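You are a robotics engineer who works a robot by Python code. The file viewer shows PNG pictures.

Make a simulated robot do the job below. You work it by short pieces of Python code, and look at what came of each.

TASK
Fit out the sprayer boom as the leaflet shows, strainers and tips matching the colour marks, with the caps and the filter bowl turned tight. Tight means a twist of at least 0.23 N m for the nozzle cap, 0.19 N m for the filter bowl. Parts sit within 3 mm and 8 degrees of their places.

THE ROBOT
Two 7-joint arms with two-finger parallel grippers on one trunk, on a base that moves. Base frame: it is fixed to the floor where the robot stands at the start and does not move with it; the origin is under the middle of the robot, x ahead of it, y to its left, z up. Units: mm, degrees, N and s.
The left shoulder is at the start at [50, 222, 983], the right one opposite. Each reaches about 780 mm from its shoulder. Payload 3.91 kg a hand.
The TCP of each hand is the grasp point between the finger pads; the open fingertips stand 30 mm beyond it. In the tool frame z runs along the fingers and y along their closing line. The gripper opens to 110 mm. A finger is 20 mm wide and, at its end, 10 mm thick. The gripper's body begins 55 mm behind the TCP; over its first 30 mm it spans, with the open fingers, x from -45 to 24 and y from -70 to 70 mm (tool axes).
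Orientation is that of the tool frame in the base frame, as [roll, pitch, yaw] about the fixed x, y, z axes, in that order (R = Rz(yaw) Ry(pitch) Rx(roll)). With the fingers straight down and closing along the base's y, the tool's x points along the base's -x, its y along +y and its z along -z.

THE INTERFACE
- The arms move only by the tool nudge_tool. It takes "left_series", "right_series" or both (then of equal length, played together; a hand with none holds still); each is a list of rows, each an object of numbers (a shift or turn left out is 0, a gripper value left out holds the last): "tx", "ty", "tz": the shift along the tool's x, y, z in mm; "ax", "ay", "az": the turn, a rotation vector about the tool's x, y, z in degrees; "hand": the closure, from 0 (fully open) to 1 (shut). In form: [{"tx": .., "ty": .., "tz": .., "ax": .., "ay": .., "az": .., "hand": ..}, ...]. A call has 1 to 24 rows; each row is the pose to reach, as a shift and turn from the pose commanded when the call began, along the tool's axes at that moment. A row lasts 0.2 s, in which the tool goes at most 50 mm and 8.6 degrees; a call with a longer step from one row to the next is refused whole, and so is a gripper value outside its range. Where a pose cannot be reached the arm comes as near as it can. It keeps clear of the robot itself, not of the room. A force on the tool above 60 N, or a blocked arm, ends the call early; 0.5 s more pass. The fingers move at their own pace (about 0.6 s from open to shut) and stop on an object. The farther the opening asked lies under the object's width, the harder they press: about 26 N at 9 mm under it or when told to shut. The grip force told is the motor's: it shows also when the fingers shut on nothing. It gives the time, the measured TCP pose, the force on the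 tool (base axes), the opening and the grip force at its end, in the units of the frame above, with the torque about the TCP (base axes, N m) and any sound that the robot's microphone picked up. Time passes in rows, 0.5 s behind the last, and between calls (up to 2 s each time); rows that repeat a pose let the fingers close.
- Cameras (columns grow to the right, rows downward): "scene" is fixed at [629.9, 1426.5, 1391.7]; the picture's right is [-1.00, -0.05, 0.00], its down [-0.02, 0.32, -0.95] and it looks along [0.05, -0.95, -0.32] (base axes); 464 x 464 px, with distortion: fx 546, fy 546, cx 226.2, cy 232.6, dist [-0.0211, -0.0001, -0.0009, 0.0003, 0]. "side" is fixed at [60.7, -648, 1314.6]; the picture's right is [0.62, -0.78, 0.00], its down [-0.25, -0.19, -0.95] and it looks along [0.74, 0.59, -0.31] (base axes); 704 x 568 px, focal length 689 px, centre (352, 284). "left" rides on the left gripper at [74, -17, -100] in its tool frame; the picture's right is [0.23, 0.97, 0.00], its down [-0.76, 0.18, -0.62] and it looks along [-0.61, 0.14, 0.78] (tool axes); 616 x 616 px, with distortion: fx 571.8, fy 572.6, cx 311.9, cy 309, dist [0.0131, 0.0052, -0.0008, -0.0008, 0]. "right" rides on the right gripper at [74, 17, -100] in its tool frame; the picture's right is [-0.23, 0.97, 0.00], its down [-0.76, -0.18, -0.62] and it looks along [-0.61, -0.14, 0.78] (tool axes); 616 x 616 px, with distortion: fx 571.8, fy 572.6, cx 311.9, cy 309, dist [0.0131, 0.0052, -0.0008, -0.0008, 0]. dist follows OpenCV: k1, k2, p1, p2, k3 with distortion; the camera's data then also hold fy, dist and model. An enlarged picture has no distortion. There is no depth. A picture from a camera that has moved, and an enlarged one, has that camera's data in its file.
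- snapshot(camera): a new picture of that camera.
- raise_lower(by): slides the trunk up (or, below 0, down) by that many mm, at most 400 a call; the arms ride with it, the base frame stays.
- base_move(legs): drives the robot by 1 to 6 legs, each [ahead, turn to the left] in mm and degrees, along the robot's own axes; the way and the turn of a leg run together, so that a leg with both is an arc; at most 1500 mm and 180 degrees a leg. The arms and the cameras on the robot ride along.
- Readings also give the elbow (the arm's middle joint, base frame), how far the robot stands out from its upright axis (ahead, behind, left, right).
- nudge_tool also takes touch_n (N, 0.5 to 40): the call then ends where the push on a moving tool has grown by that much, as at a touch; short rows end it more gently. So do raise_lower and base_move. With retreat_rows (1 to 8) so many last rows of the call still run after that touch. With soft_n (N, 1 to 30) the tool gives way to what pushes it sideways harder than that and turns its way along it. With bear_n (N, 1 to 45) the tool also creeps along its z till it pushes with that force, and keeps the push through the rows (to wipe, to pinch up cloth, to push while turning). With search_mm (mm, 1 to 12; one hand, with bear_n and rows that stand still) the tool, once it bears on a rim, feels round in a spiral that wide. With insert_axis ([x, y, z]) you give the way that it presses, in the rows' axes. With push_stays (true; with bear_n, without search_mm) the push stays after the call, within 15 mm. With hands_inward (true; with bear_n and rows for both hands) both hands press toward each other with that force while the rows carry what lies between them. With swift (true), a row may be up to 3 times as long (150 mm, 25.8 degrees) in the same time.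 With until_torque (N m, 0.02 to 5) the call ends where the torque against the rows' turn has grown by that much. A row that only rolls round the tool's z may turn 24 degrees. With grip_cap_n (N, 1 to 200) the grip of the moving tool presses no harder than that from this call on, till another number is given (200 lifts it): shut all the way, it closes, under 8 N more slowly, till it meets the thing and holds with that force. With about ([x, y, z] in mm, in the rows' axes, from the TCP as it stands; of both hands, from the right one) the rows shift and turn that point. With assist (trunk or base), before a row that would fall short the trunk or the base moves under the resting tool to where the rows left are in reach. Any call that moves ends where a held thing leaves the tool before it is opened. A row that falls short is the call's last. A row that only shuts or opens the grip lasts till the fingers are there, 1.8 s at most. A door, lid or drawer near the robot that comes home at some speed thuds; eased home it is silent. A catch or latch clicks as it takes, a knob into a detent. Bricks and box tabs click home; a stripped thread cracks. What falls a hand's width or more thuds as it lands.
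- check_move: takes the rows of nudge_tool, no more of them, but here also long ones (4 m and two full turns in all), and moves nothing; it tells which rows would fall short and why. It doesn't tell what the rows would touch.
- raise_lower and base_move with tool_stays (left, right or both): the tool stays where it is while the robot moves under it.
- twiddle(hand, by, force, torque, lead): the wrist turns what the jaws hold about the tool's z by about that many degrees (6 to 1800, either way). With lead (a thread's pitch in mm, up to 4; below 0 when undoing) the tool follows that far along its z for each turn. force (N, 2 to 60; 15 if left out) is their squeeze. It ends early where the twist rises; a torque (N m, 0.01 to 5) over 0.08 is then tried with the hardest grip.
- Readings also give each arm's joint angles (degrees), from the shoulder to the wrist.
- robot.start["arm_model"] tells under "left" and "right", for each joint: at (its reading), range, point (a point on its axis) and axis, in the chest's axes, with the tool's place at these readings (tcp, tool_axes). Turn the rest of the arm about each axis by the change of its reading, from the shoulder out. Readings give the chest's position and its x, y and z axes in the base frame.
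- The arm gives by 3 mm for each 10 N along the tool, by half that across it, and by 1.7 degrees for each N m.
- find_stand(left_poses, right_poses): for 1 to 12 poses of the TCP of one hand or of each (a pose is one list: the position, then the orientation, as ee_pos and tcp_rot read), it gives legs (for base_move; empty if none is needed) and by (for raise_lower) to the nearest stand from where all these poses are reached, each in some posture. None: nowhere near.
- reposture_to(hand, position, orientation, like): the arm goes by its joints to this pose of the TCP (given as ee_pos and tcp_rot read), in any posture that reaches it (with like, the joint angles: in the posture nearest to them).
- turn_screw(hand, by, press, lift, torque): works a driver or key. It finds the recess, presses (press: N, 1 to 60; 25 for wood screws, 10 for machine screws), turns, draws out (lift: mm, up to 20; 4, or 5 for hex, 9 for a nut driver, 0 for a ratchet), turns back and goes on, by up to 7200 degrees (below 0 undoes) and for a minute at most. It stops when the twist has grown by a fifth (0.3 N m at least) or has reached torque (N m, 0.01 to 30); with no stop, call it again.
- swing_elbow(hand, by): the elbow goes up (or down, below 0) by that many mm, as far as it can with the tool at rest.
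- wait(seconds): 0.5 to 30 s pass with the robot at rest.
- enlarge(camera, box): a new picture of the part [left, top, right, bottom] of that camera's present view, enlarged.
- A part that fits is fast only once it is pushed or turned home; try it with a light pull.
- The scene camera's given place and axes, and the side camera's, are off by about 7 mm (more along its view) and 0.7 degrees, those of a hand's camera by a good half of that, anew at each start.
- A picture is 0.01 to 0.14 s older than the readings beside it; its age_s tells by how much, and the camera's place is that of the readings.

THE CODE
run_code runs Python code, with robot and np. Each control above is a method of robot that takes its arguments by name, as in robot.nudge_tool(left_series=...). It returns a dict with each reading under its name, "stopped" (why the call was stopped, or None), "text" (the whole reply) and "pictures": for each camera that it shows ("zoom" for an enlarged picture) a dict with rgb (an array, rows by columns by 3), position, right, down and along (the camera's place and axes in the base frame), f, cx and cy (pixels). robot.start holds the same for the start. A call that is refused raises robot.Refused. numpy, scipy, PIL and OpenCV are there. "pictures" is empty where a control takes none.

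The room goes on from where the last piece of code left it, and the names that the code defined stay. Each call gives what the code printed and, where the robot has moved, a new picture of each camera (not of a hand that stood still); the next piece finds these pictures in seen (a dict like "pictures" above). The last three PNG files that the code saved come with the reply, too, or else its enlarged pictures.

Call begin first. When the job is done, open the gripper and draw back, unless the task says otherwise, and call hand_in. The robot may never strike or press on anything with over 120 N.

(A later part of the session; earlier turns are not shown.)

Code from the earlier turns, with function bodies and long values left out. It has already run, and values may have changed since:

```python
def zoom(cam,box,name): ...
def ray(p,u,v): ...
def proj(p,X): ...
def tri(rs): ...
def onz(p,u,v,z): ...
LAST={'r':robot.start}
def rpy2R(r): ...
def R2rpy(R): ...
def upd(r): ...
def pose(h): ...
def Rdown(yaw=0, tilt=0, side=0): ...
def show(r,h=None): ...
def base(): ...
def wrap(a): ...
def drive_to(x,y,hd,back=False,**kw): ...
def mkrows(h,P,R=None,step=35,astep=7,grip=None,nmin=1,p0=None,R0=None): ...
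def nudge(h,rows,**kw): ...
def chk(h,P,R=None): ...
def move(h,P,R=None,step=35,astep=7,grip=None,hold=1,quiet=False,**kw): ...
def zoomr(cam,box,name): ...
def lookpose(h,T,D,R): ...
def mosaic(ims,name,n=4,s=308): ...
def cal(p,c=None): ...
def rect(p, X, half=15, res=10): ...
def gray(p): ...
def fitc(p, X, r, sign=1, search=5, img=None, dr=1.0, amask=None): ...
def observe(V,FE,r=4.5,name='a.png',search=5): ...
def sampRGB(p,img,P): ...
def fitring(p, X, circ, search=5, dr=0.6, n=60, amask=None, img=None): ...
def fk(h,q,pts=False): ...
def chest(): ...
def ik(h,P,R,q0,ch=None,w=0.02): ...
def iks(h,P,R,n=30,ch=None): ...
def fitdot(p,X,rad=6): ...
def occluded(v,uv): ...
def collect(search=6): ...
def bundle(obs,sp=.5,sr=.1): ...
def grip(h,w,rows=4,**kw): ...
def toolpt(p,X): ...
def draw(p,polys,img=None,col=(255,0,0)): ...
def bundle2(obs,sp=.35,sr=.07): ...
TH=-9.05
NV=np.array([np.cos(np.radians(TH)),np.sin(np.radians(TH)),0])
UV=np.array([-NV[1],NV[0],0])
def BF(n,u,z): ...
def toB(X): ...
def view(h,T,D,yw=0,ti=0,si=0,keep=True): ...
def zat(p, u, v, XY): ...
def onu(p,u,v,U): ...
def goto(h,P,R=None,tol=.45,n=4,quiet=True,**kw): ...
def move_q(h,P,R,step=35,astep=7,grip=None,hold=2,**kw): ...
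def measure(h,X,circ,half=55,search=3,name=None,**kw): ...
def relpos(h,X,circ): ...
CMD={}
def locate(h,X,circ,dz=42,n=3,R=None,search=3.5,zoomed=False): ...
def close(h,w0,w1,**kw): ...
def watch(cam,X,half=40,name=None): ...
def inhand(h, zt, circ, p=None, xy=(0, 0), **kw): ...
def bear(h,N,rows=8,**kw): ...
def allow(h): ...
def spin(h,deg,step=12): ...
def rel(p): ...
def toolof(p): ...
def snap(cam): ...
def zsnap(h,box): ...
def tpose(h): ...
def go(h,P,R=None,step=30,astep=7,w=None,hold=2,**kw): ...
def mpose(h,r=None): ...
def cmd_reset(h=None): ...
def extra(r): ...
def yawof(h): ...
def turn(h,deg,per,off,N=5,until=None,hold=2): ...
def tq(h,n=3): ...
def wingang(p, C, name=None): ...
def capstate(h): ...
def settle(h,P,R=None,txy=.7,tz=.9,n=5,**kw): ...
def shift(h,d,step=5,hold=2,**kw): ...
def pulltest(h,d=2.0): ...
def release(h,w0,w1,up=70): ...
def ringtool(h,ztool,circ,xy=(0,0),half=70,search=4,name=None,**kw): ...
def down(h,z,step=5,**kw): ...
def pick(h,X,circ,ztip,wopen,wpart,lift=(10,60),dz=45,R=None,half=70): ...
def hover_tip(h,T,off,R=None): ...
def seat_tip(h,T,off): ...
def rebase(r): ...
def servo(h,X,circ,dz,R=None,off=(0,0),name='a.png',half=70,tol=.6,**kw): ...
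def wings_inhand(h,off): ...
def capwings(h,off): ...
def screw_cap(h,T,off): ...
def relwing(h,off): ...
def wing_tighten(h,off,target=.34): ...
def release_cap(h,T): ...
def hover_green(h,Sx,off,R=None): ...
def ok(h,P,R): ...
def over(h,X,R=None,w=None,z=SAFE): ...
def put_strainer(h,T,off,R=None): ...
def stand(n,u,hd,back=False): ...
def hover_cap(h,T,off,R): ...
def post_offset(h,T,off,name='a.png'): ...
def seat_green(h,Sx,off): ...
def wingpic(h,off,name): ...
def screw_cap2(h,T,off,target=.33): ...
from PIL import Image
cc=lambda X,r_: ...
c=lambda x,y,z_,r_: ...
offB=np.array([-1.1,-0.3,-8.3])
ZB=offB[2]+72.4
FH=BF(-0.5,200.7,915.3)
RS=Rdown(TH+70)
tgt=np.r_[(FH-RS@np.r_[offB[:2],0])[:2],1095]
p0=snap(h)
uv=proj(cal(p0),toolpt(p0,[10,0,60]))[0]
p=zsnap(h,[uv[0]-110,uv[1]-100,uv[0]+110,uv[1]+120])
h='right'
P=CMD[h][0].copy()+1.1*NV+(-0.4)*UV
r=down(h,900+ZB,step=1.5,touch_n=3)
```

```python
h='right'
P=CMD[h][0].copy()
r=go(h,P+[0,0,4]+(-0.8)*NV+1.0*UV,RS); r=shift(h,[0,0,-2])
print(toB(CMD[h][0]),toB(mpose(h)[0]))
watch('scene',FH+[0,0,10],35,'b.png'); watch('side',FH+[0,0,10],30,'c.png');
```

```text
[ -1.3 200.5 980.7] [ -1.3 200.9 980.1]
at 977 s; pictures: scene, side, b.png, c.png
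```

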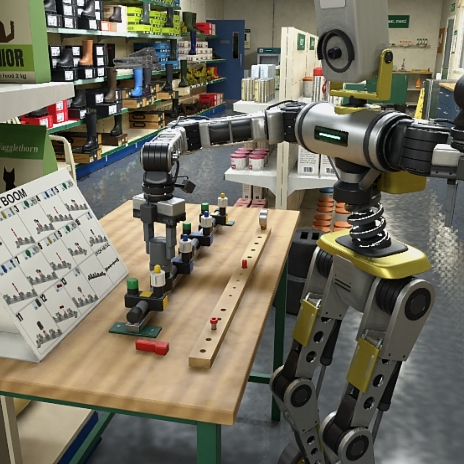

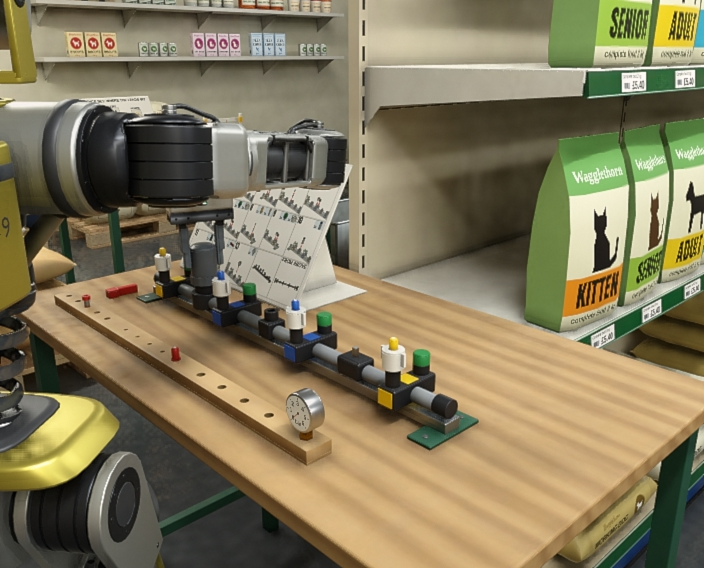

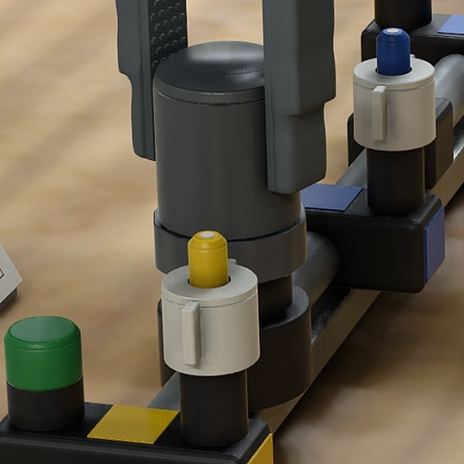

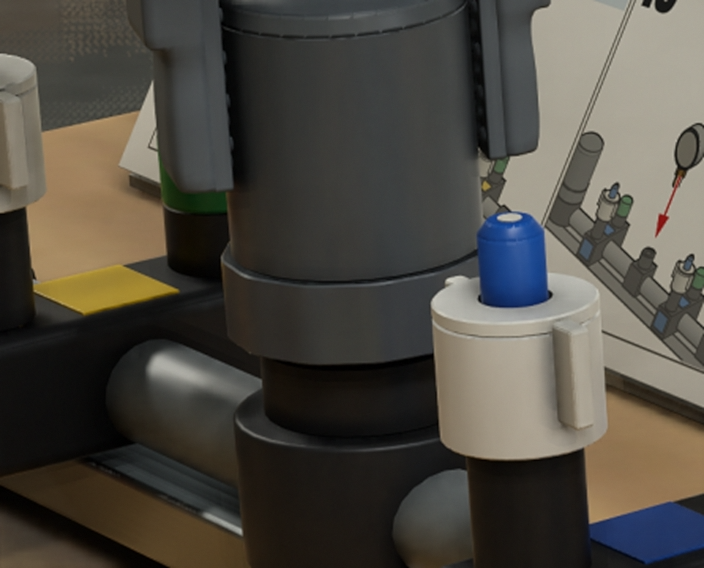

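```python
h='right'
P=CMD[h][0].copy()+(-0.2)*NV+(-0.4)*UV
r=go(h,np.r_[P[:2],900+ZB],RS,step=1.5,touch_n=3); print(r['stopped'],toB(CMD[h][0]),'bottom',CMD[h][0][2]-ZB,r[h+'_wrist_force'],r[h+'_torque'],extra(r))
watch('scene',FH+[0,0,10],35,'b.png'); watch('side',FH+[0,0,10],30,'c.png');
```

```text
STOP stopped in row 7 (right hand): the force on the tool changed by as much as was asked; the commanded pose now lies on the row's line, as far along as the tool got []
stopped in row 7 (right hand): the force on the tool changed by as much as was asked; the commanded pose now lies on the row's line, as far along as the tool got [ -1.7 200.1 973.7] bottom 909.6029932786984 [0.2, 0.3, 0.1] [-0.01, 0.02, -0.04] ["stopped in row 7 (right hand): the force on the tool changed by as much as was asked; the commanded pose now lies on the row's line, as far along as the tool got"]
at 979 s; pictures: scene, right, side, b.png, c.png
```

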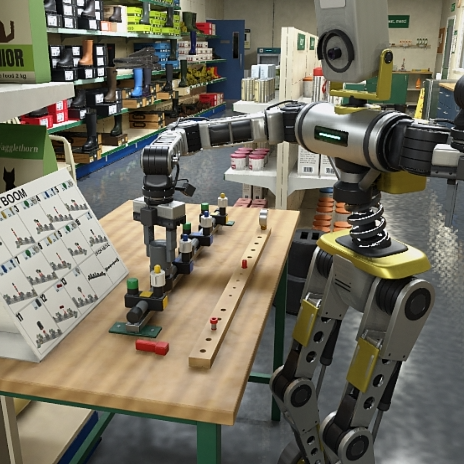

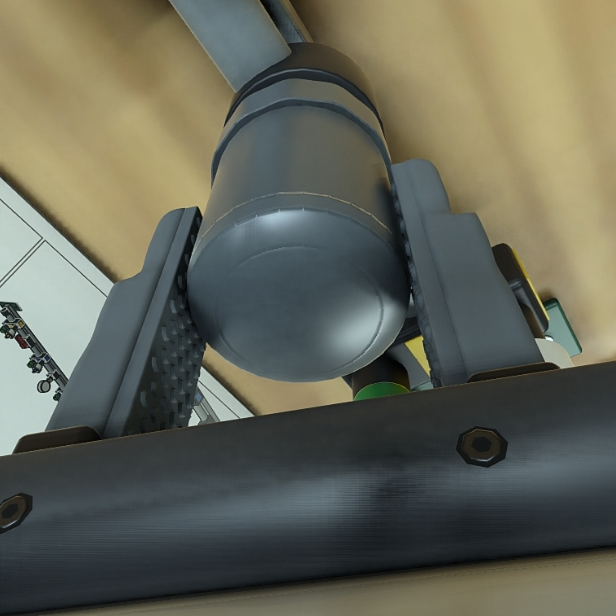

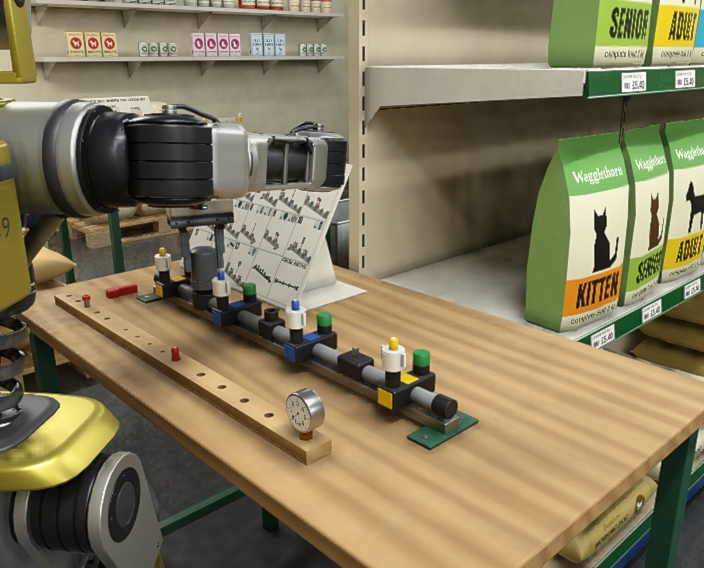

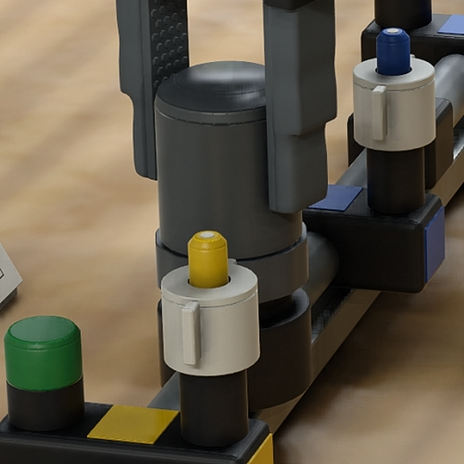

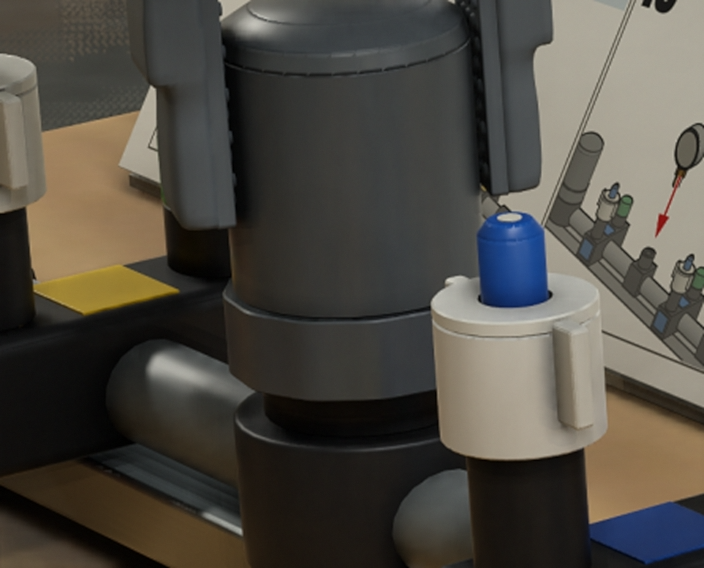

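```python
h='right'
offB[:2]=[-1.0,-0.5]
r=bear(h,6,5); print('bottom',mpose(h)[0][2]-ZB)
for i in range(2):
    r=turn(h,90,7.5,offB,N=6,until=0.15); print('bottom',mpose(h)[0][2]-ZB,allow(h)[0])
    if r['stopped']: break
watch('scene',FH+[0,0,10],35,'b.png'); watch('side',FH+[0,0,10],30,'c.png');
```

```text
bear 6 moved [-0.1  0.  -0.1] z 974.0 F [2.6, -3.0, 6.5] [2.11, -2.6, 4.67] T [-0.02, 0.09, 0.02] w 47.0 None []
bottom 909.590696733236
turned 89.8 z 973.4 F [-0.8, -2.5, 6.0] T [-0.03, 0.04, 0.04] w 47.0 j7 -60.8 None []
bottom 909.3318231882546 ["right joints allow a turn about the tool's z of: [240.0, -110.0]"]
turned 90.2 z 972.7 F [-1.5, -4.3, 5.5] T [-0.02, -0.03, 0.04] w 47.0 j7 28.5 None []
bottom 908.6030593156377 ["right joints allow a turn about the tool's z of: [150.0, -200.0]"]
at 986 s; pictures: scene, right, side, b.png, c.png
```

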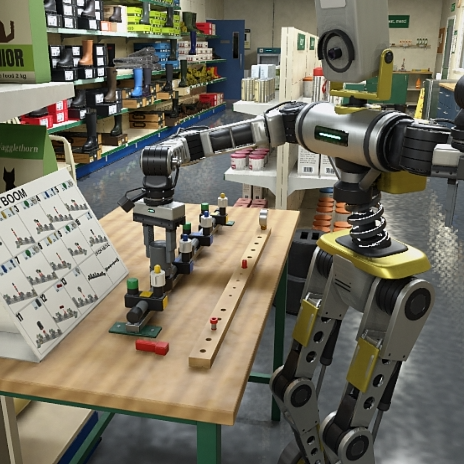

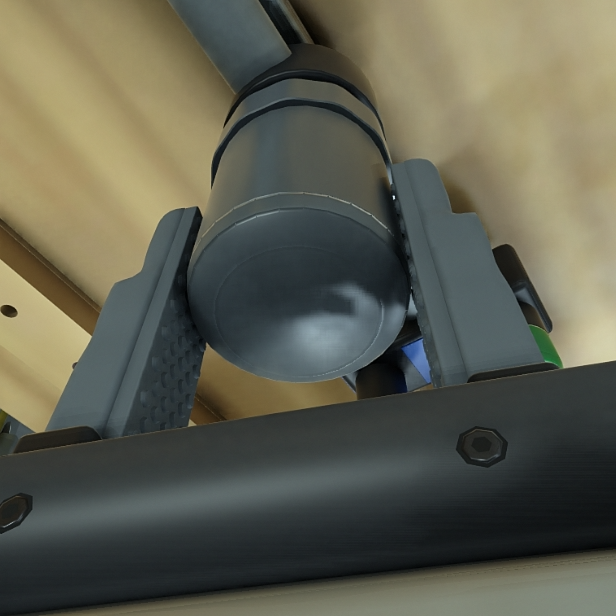

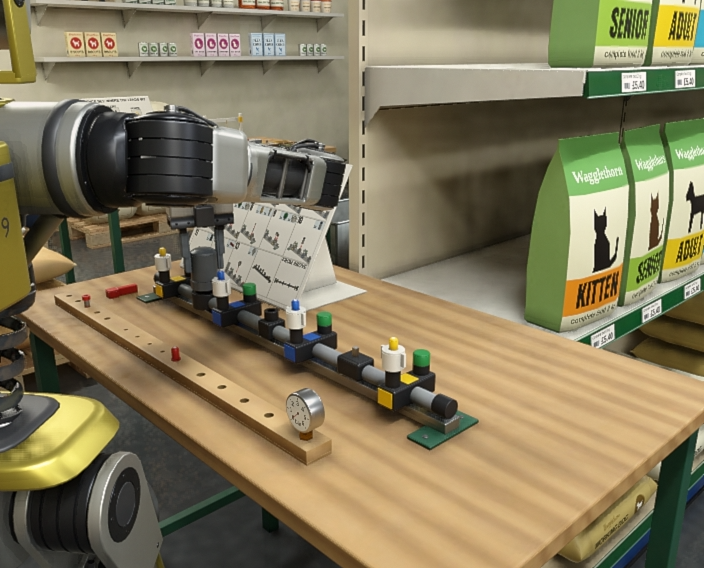

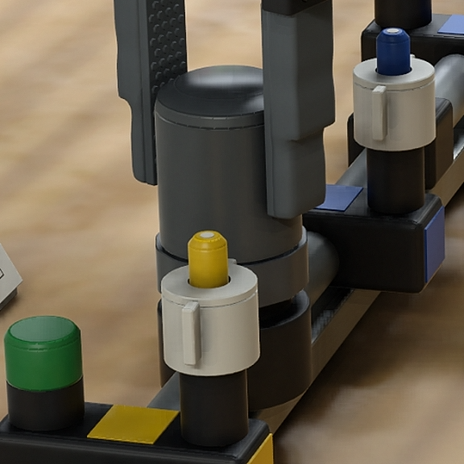

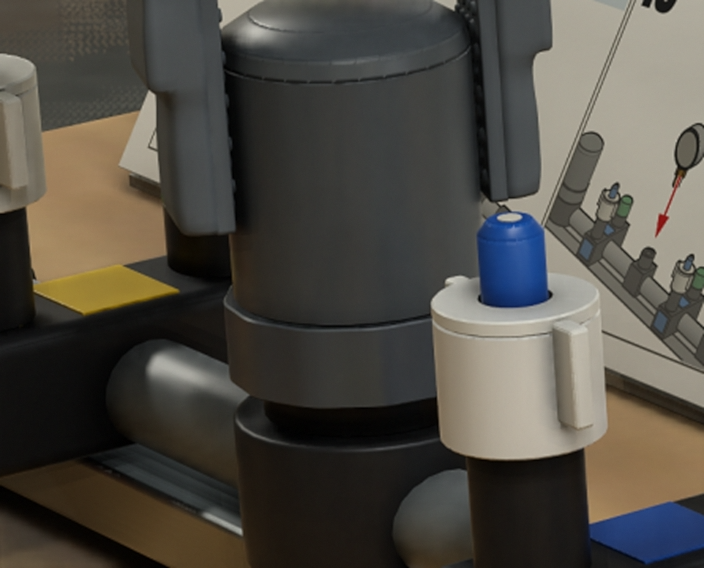

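```python
h='right'
r=turn(h,135,7.5,offB,N=6,until=0.15); print('bottom',mpose(h)[0][2]-ZB,allow(h)[0])
watch('scene',FH+[0,0,10],35,'b.png'); watch('side',FH+[0,0,10],30,'c.png');
```

```text
turned 134.9 z 971.5 F [2.3, -0.5, 4.5] T [-0.1, -0.02, 0.06] w 47.0 j7 161.5 None []
bottom 907.4012466445944 ["right joints allow a turn about the tool's z of: [20.0, -330.0]"]
at 990 s; pictures: scene, right, side, b.png, c.png
```

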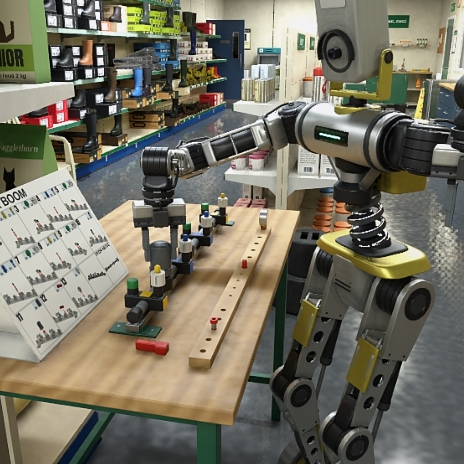

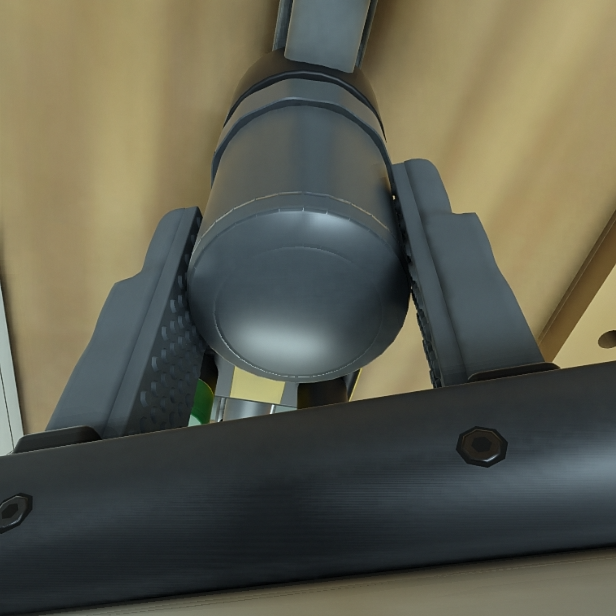

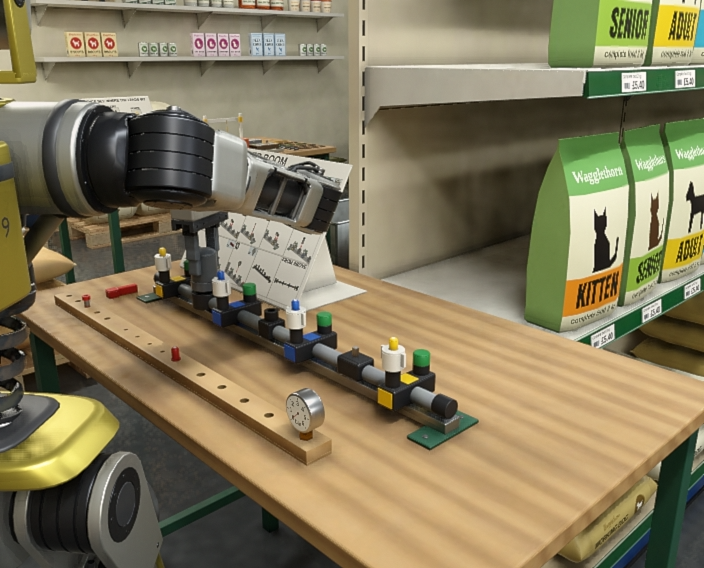

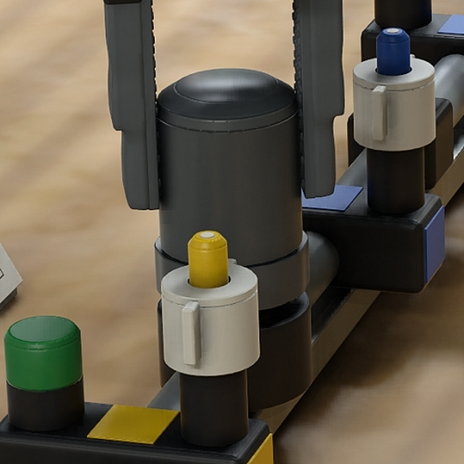

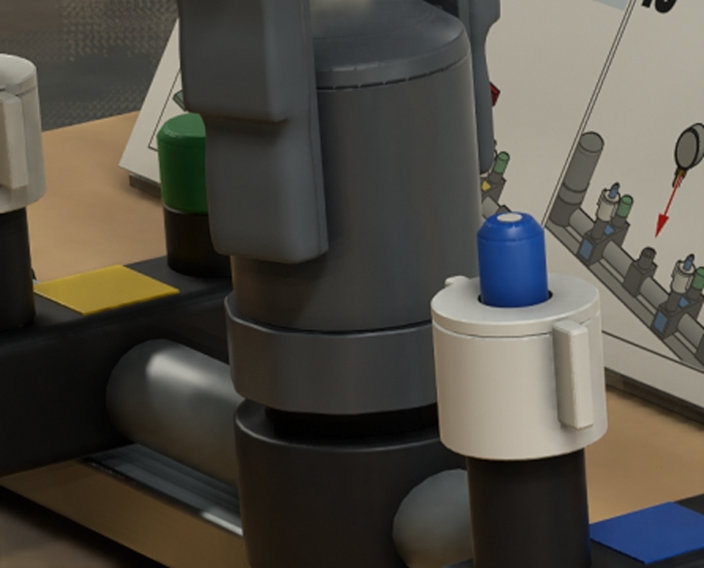

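```python
h='right'
def elb(h): 
    r=LAST['r']; k=[k for k in r if 'elbow' in k and k.startswith(h)][0]; return toB(np.array(r[k]))
print('elbow',elb(h))
r=nudge(h,[{'hand':1-w/110} for w in (42,50,58,66,66)]); cmd_reset(h)
Pc=BF(-0.5,200.7,975)
r=go(h,Pc); 
spin(h,290); print('elbow',elb(h),toB(CMD[h][0]))
r=go(h,np.r_[Pc[:2],972],Rdown(yawof(h)))
print(toB(CMD[h][0]),yawof(h)-TH)
watch('scene',FH+[0,0,30],35,'b.png'); watch('side',FH+[0,0,30],35,'c.png');
```

```text
elbow [  13.5  -83.3 1106.8]
(["right joints allow a turn about the tool's z of: [300.0, -40.0]"], [81.2, 25.8, -85.5, 85.4, -98.0, 90.0, -125.5]) [180.0, 0.1, -144.0]
elbow [  29.4  -81.6 1165.7] [ -1.  201.  971.1]
[ -0.6 201.2 972.3] 45.05000000000001
at 1002 s; pictures: scene, right, side, b.png, c.png
```

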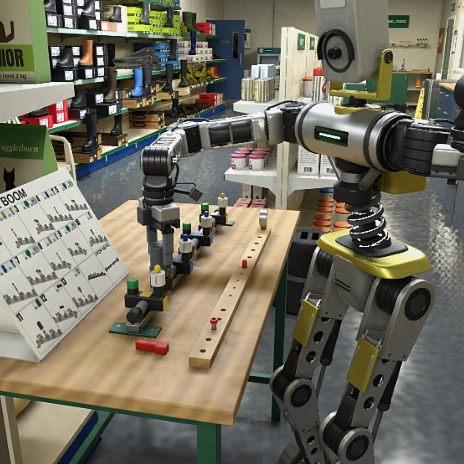

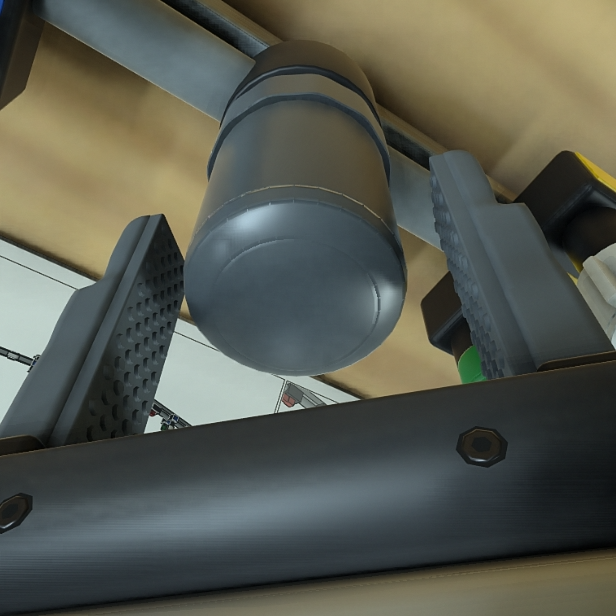

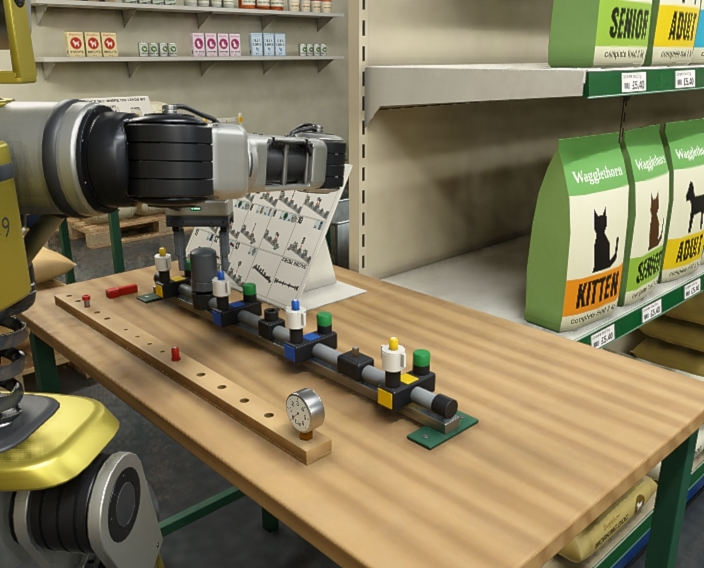

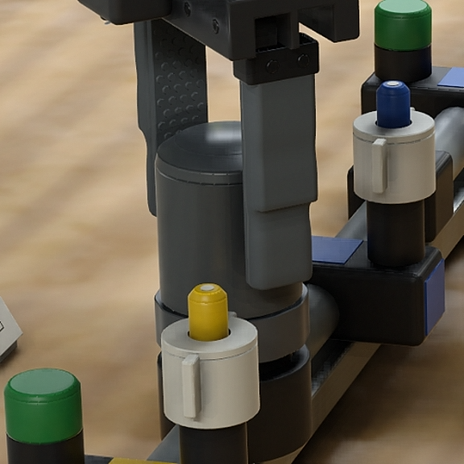

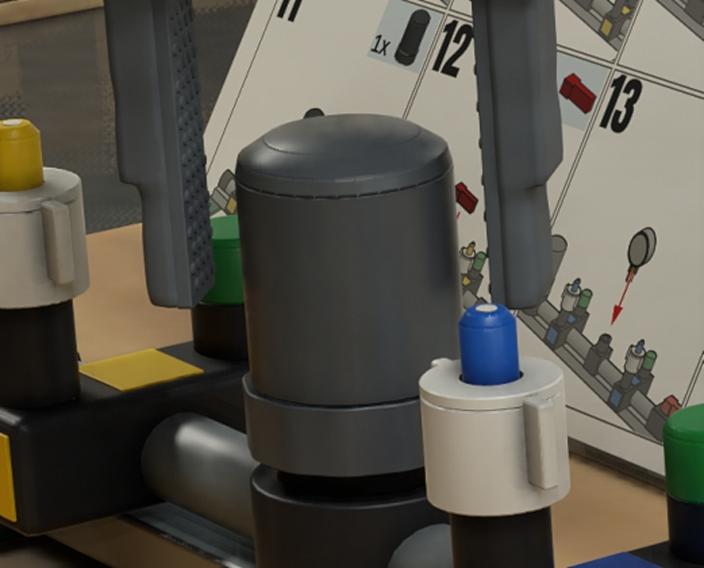

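```python
h='right'
r=close(h,60,34); cmd_reset(h)
z0=mpose(h)[0][2]
tot=0
for i in range(3):
    r=turn(h,90,5,[0,0],N=5,until=0.12); print('dz',mpose(h)[0][2]-z0,allow(h)[0],elb(h))
    if r['stopped']: break
print(tq(h))
watch('scene',FH+[0,0,10],35,'b.png'); watch('side',FH+[0,0,10],30,'c.png');
```

```text
closed w 46.9 g 25.2 F [0.3, -0.6, 0.6] T [0.0, 0.0, 0.0] None
turned 90.1 z 971.6 F [-0.8, -5.6, 6.3] T [-0.01, 0.07, 0.05] w 46.9 j7 -36.0 None []
dz -1.6683499785755203 ["right joints allow a turn about the tool's z of: [220.0, -130.0]"] [  26.7  -88.8 1152.9]
turned 89.7 z 971.7 F [-4.8, -3.9, 5.5] T [-0.02, 0.13, 0.04] w 46.9 j7 53.2 None []
dz -1.6389065034219357 ["right joints allow a turn about the tool's z of: [130.0, -220.0]"] [  21.8  -84.9 1134.6]
turned 89.8 z 971.4 F [-3.7, 1.3, 3.5] T [-0.06, -0.06, 0.04] w 46.9 j7 141.7 None []
dz -1.8866195435377904 ["right joints allow a turn about the tool's z of: [40.0, -310.0]"] [  14.2  -81.2 1115. ]
[0.04, 0.01, 0.02]
at 1019 s; pictures: scene, right, side, b.png, c.png
```

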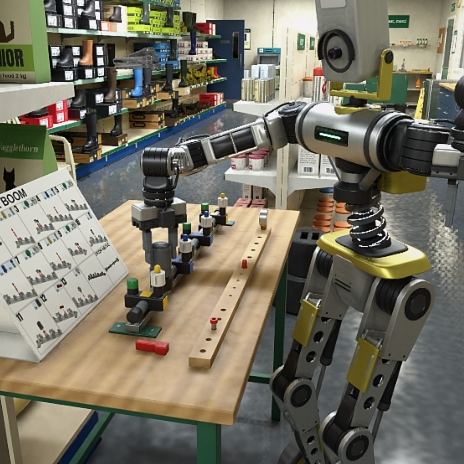

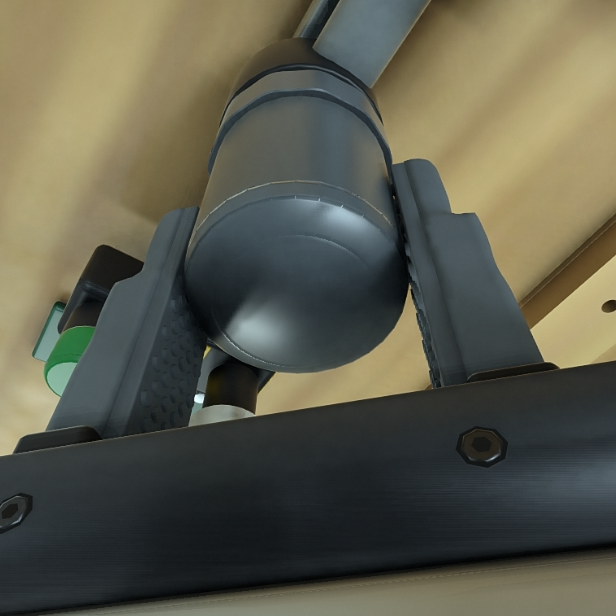

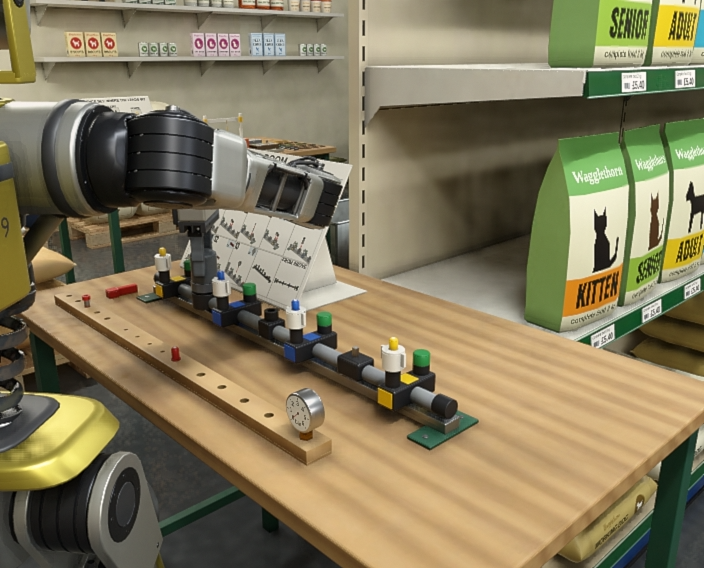

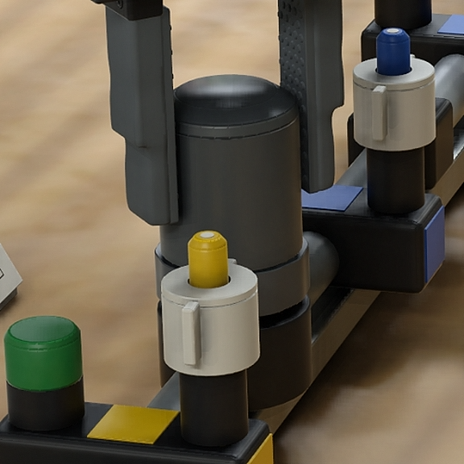

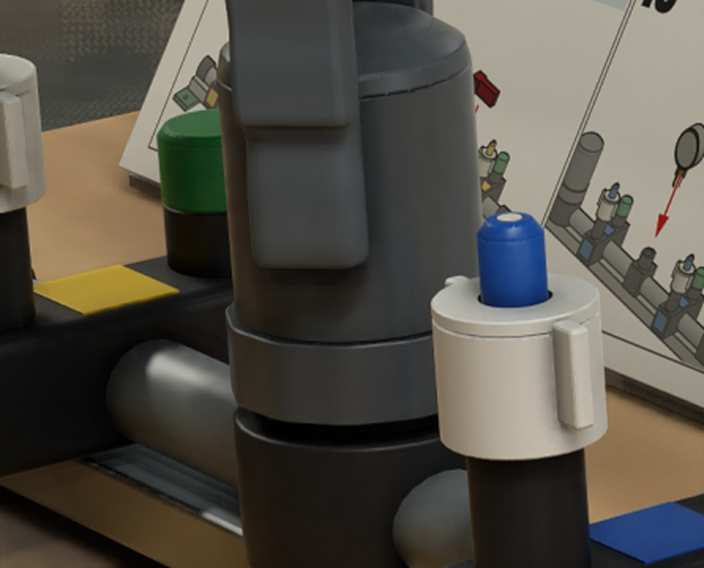

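```python
h='right'
def regrip_bowl():
    r=nudge(h,[{'hand':1-w/110} for w in (42,50,58,66,66)]); cmd_reset(h)
    Pc=BF(-0.5,200.7,973)
    r=go(h,Pc)
    a=(yawof(h)-TH)
    back=-float(allow(h)[0][0].split(',')[-1].strip(' ]'))-35
    spin(h,back)
    r=go(h,np.r_[Pc[:2],969],Rdown(yawof(h)))
    print(toB(CMD[h][0]),yawof(h)-TH)
    r=close(h,60,34); cmd_reset(h)
regrip_bowl()
z0=mpose(h)[0][2]
for i in range(4):
    r=turn(h,70,3.5,[0,0],N=5,until=0.12); print('dz',mpose(h)[0][2]-z0,allow(h)[0],elb(h))
    if r['stopped']: break
print(tq(h))
watch('scene',FH+[0,0,10],35,'b.png'); watch('side',FH+[0,0,10],30,'c.png');
```

```text
(["right joints allow a turn about the tool's z of: [310.0, -40.0]"], [81.5, 25.8, -86.0, 85.1, -97.7, 89.6, -131.0]) [-180.0, 0.0, -138.9]
[ -0.  200.6 969.1] 50.14999999999999
closed w 46.8 g 25.2 F [-3.5, 2.4, 0.6] T [-0.02, -0.01, -0.01] None
turned 69.9 z 967.8 F [-2.8, -1.1, 5.7] T [-0.05, -0.02, 0.07] w 46.8 j7 -61.3 None []
dz -1.384797161892834 ["right joints allow a turn about the tool's z of: [240.0, -110.0]"] [  29.3  -85.7 1155.8]
turned 70.0 z 968.3 F [-4.7, -4.6, 6.2] T [-0.07, 0.15, 0.02] w 46.8 j7 8.5 None []
dz -0.8820821662806111 ["right joints allow a turn about the tool's z of: [170.0, -180.0]"] [  24.6  -87.7 1145.4]
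turned 69.9 z 966.9 F [-6.1, -2.7, 7.2] T [-0.06, 0.02, 0.06] w 46.8 j7 77.6 None []
dz -2.2850827212276954 ["right joints allow a turn about the tool's z of: [100.0, -250.0]"] [  21.8  -83.8 1128.8]
turned 70.0 z 965.8 F [-4.3, 4.1, 5.5] T [-0.15, 0.0, 0.07] w 46.8 j7 146.3 None []
dz -3.421376583580127 ["right joints allow a turn about the tool's z of: [30.0, -320.0]"] [  15.6  -85.3 1114.1]
[0.05, 0.05, -0.01]
at 1053 s; pictures: scene, right, side, b.png, c.png
```

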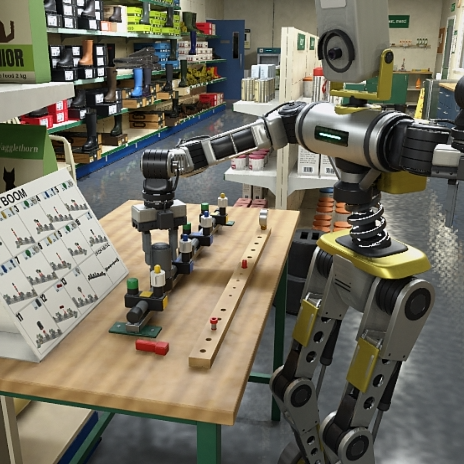

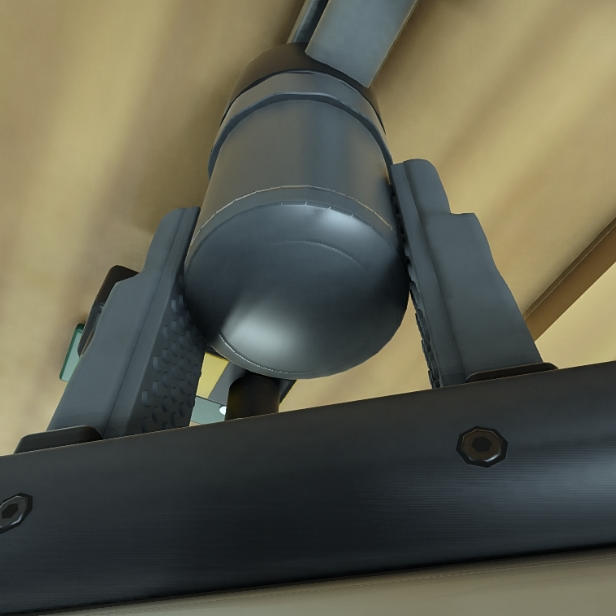

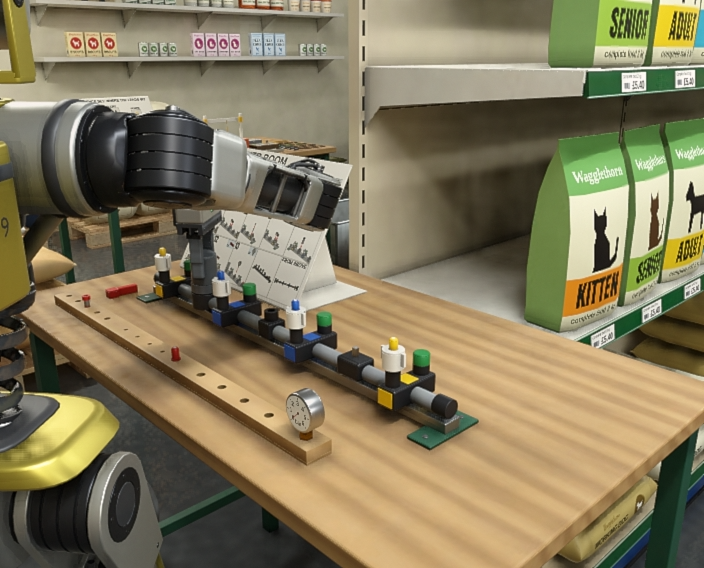

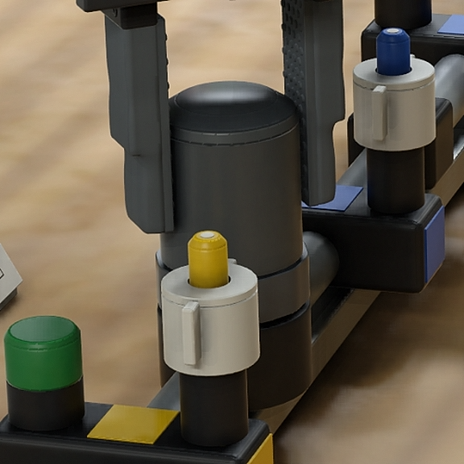

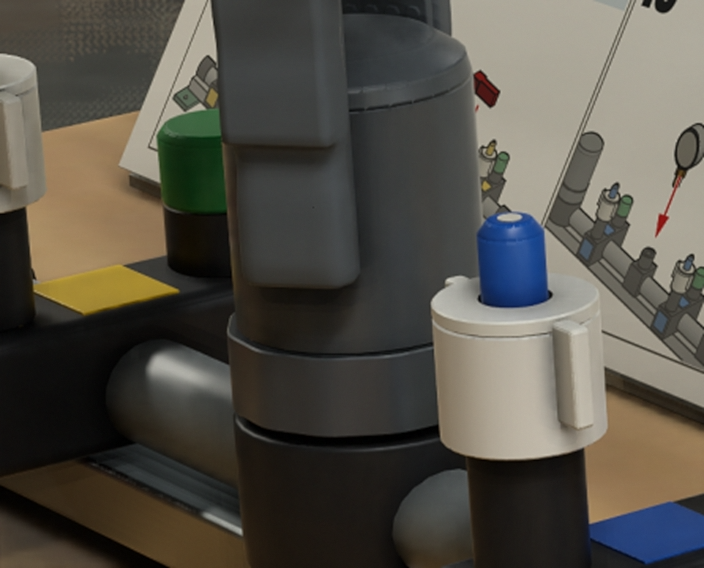

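```python
h='right'
regrip_bowl()
z0=mpose(h)[0][2]
for i in range(5):
    r=turn(h,55,2.5,[0,0],N=4,until=0.12); print('dz',mpose(h)[0][2]-z0,allow(h)[0],elb(h))
    if r['stopped'] or r[h+'_torque'][2]>0.14: break
print(tq(h))
watch('scene',FH+[0,0,10],35,'b.png'); watch('side',FH+[0,0,10],30,'c.png');
```

```text
(["right joints allow a turn about the tool's z of: [320.0, -30.0]"], [81.6, 26.4, -86.1, 85.3, -97.6, 89.4, -136.2]) [179.9, 0.2, -134.0]
[ -0.8 200.7 969.4] 54.95
closed w 47.1 g 26.0 F [0.8, 0.9, -0.4] T [0.01, 0.01, 0.03] None
turned 55.1 z 970.6 F [-0.5, -2.6, 3.6] T [0.01, 0.03, 0.05] w 47.1 j7 -80.6 None []
dz -0.17610652990776998 ["right joints allow a turn about the tool's z of: [260.0, -90.0]"] [  29.7  -83.8 1158.9]
turned 55.0 z 969.6 F [-0.2, -2.7, 4.2] T [-0.03, 0.01, 0.04] w 47.1 j7 -25.8 None []
dz -1.1598260286624509 ["right joints allow a turn about the tool's z of: [210.0, -140.0]"] [  25.3  -84.3 1150.3]
turned 55.0 z 969.1 F [-2.4, -3.5, 4.0] T [0.02, -0.04, 0.05] w 47.1 j7 28.7 None []
dz -1.6532028580487577 ["right joints allow a turn about the tool's z of: [150.0, -200.0]"] [  19.5  -85.6 1138.1]
turned 31.0 z 968.4 F [-0.5, 0.7, -0.6] T [0.04, 0.01, -0.05] w 47.1 j7 59.5 stopped in row 13 (right hand): the torque grew by the amount asked; the commanded pose is now the measured one ['stopped in row 13 (right hand): the torque grew by the amount asked; the commanded pose is now the measured one']
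dz -2.3070128714490465 ["right joints allow a turn about the tool's z of: [120.0, -230.0]"] [  20.6  -88.2 1134.4]
[-0.1, -0.06, -0.08]
at 1088 s; pictures: scene, right, side, b.png, c.png
```

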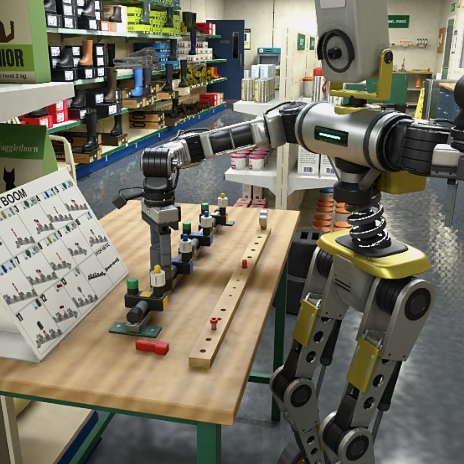

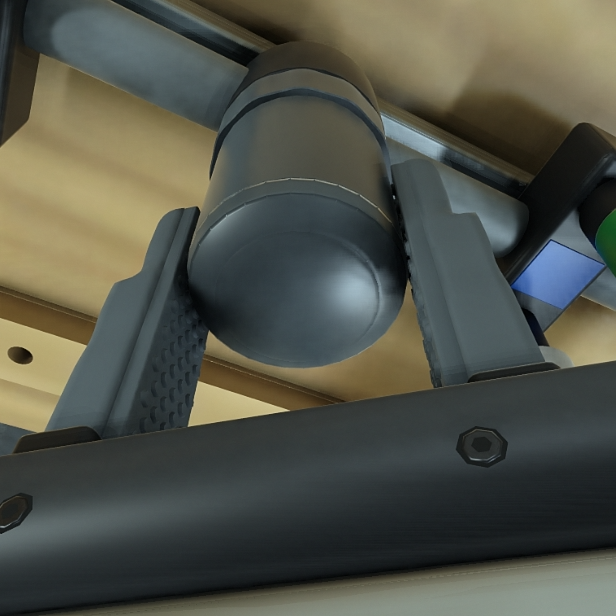

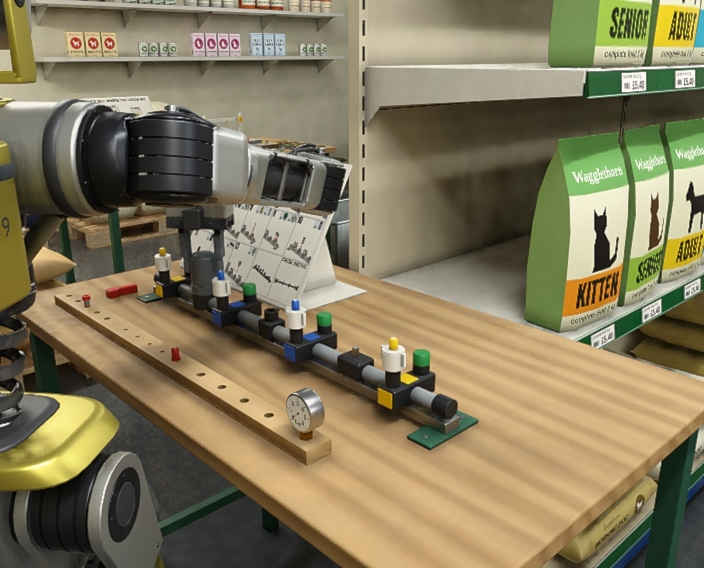

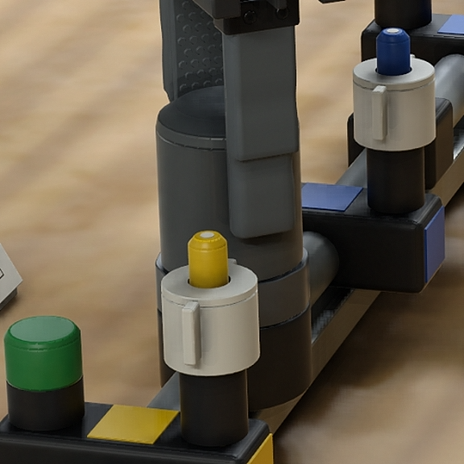

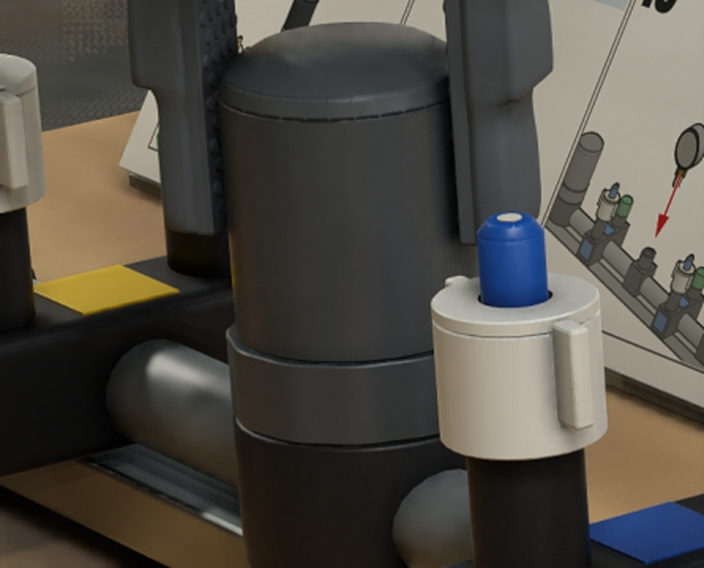

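```python
h='right'
y0=yawof(h)
for i in range(30):
    r=nudge(h,[{'az':0.5},{'az':1.0},{'az':1.0},{'az':1.0}])
    t=np.mean([r[h+'_torque'][2]]+tq(h,1))
    print(i,'yaw %.1f'%(-wrap(yawof(h)-y0)),'T %.2f'%t,r[h+'_wrist_force'],extra(r))
    if t>0.32: break
print(tq(h,4))
```

```text
0 yaw 0.4 T 0.17 [-0.1, 0.1, 0.6] []
1 yaw 1.4 T 0.15 [-0.3, 0.4, -0.6] []
2 yaw 2.4 T 0.21 [-3.1, 0.1, 1.8] []
3 yaw 3.6 T 0.21 [-1.1, -0.4, 2.6] []
4 yaw 4.3 T 0.21 [-2.9, -1.2, 3.3] []
5 yaw 5.5 T 0.25 [-2.4, -2.9, 1.9] []
6 yaw 6.4 T 0.26 [-0.4, 0.5, 0.0] []
7 yaw 7.3 T 0.27 [0.3, -3.4, 2.4] []
8 yaw 8.5 T 0.24 [-0.4, -0.7, -0.2] []
9 yaw 9.2 T 0.29 [-0.3, 0.2, 0.1] []
10 yaw 10.2 T 0.34 [-0.3, -0.4, 0.7] []
[0.27, 0.31, 0.31, 0.27]
at 1105 s; pictures: scene, right, side
```

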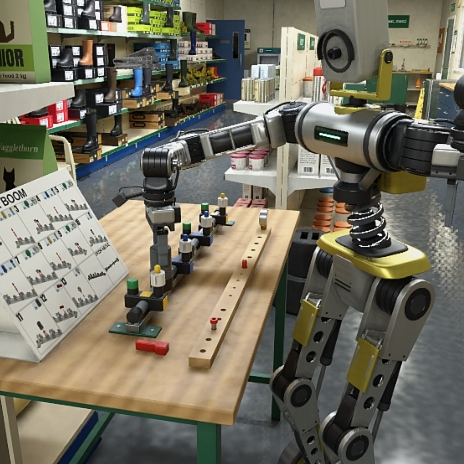

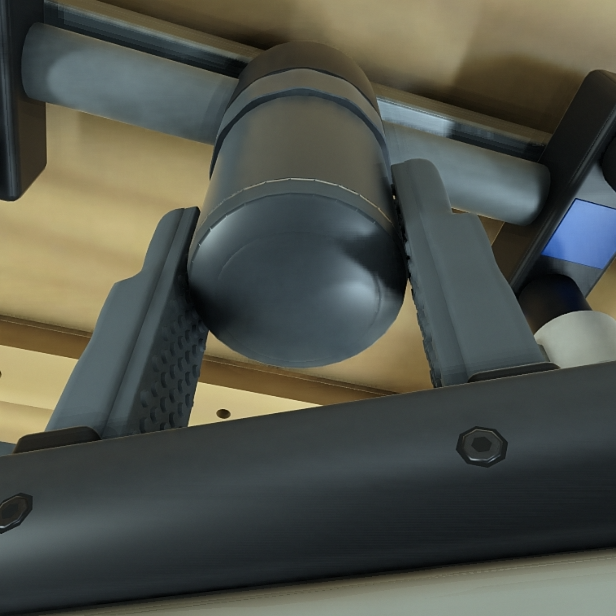

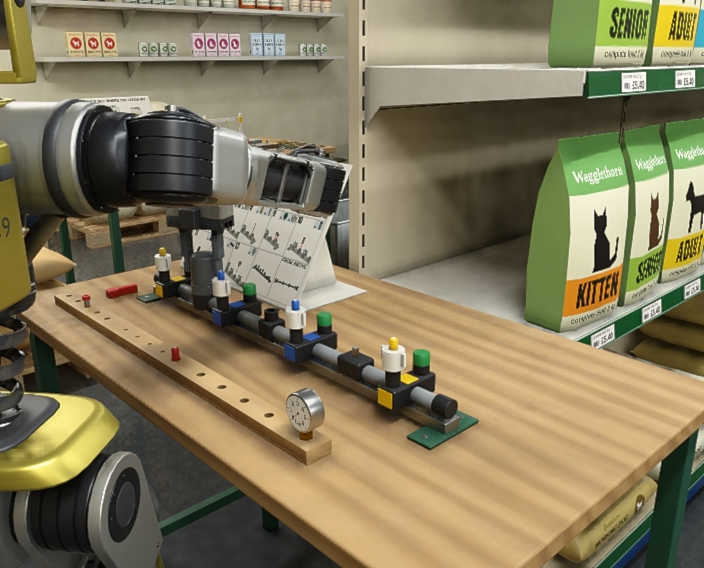

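```python
h='right'
for i in range(3):
    r=nudge(h,[{'az':0.5},{'az':1.0},{'az':1.0},{'az':1.0}]); print(r[h+'_torque'][2],extra(r))
print(tq(h,6))
release(h,44,66,up=95)
print('zero',tq(h,4))
watch('scene',FH+[0,0,20],35,'b.png'); watch('side',FH+[0,0,20],35,'c.png'); print(allow(h),yawof(h)-TH)
```

```text
0.37 []
0.32 []
0.35 []
[0.35, 0.36, 0.33, 0.32, 0.32, 0.33]
zero [0.04, 0.01, -0.02, -0.01]
([], [85.4, 24.6, -74.4, 85.4, -95.1, 103.4, 74.9]) -154.95
at 1117 s; pictures: scene, right, side, b.png, c.png
```

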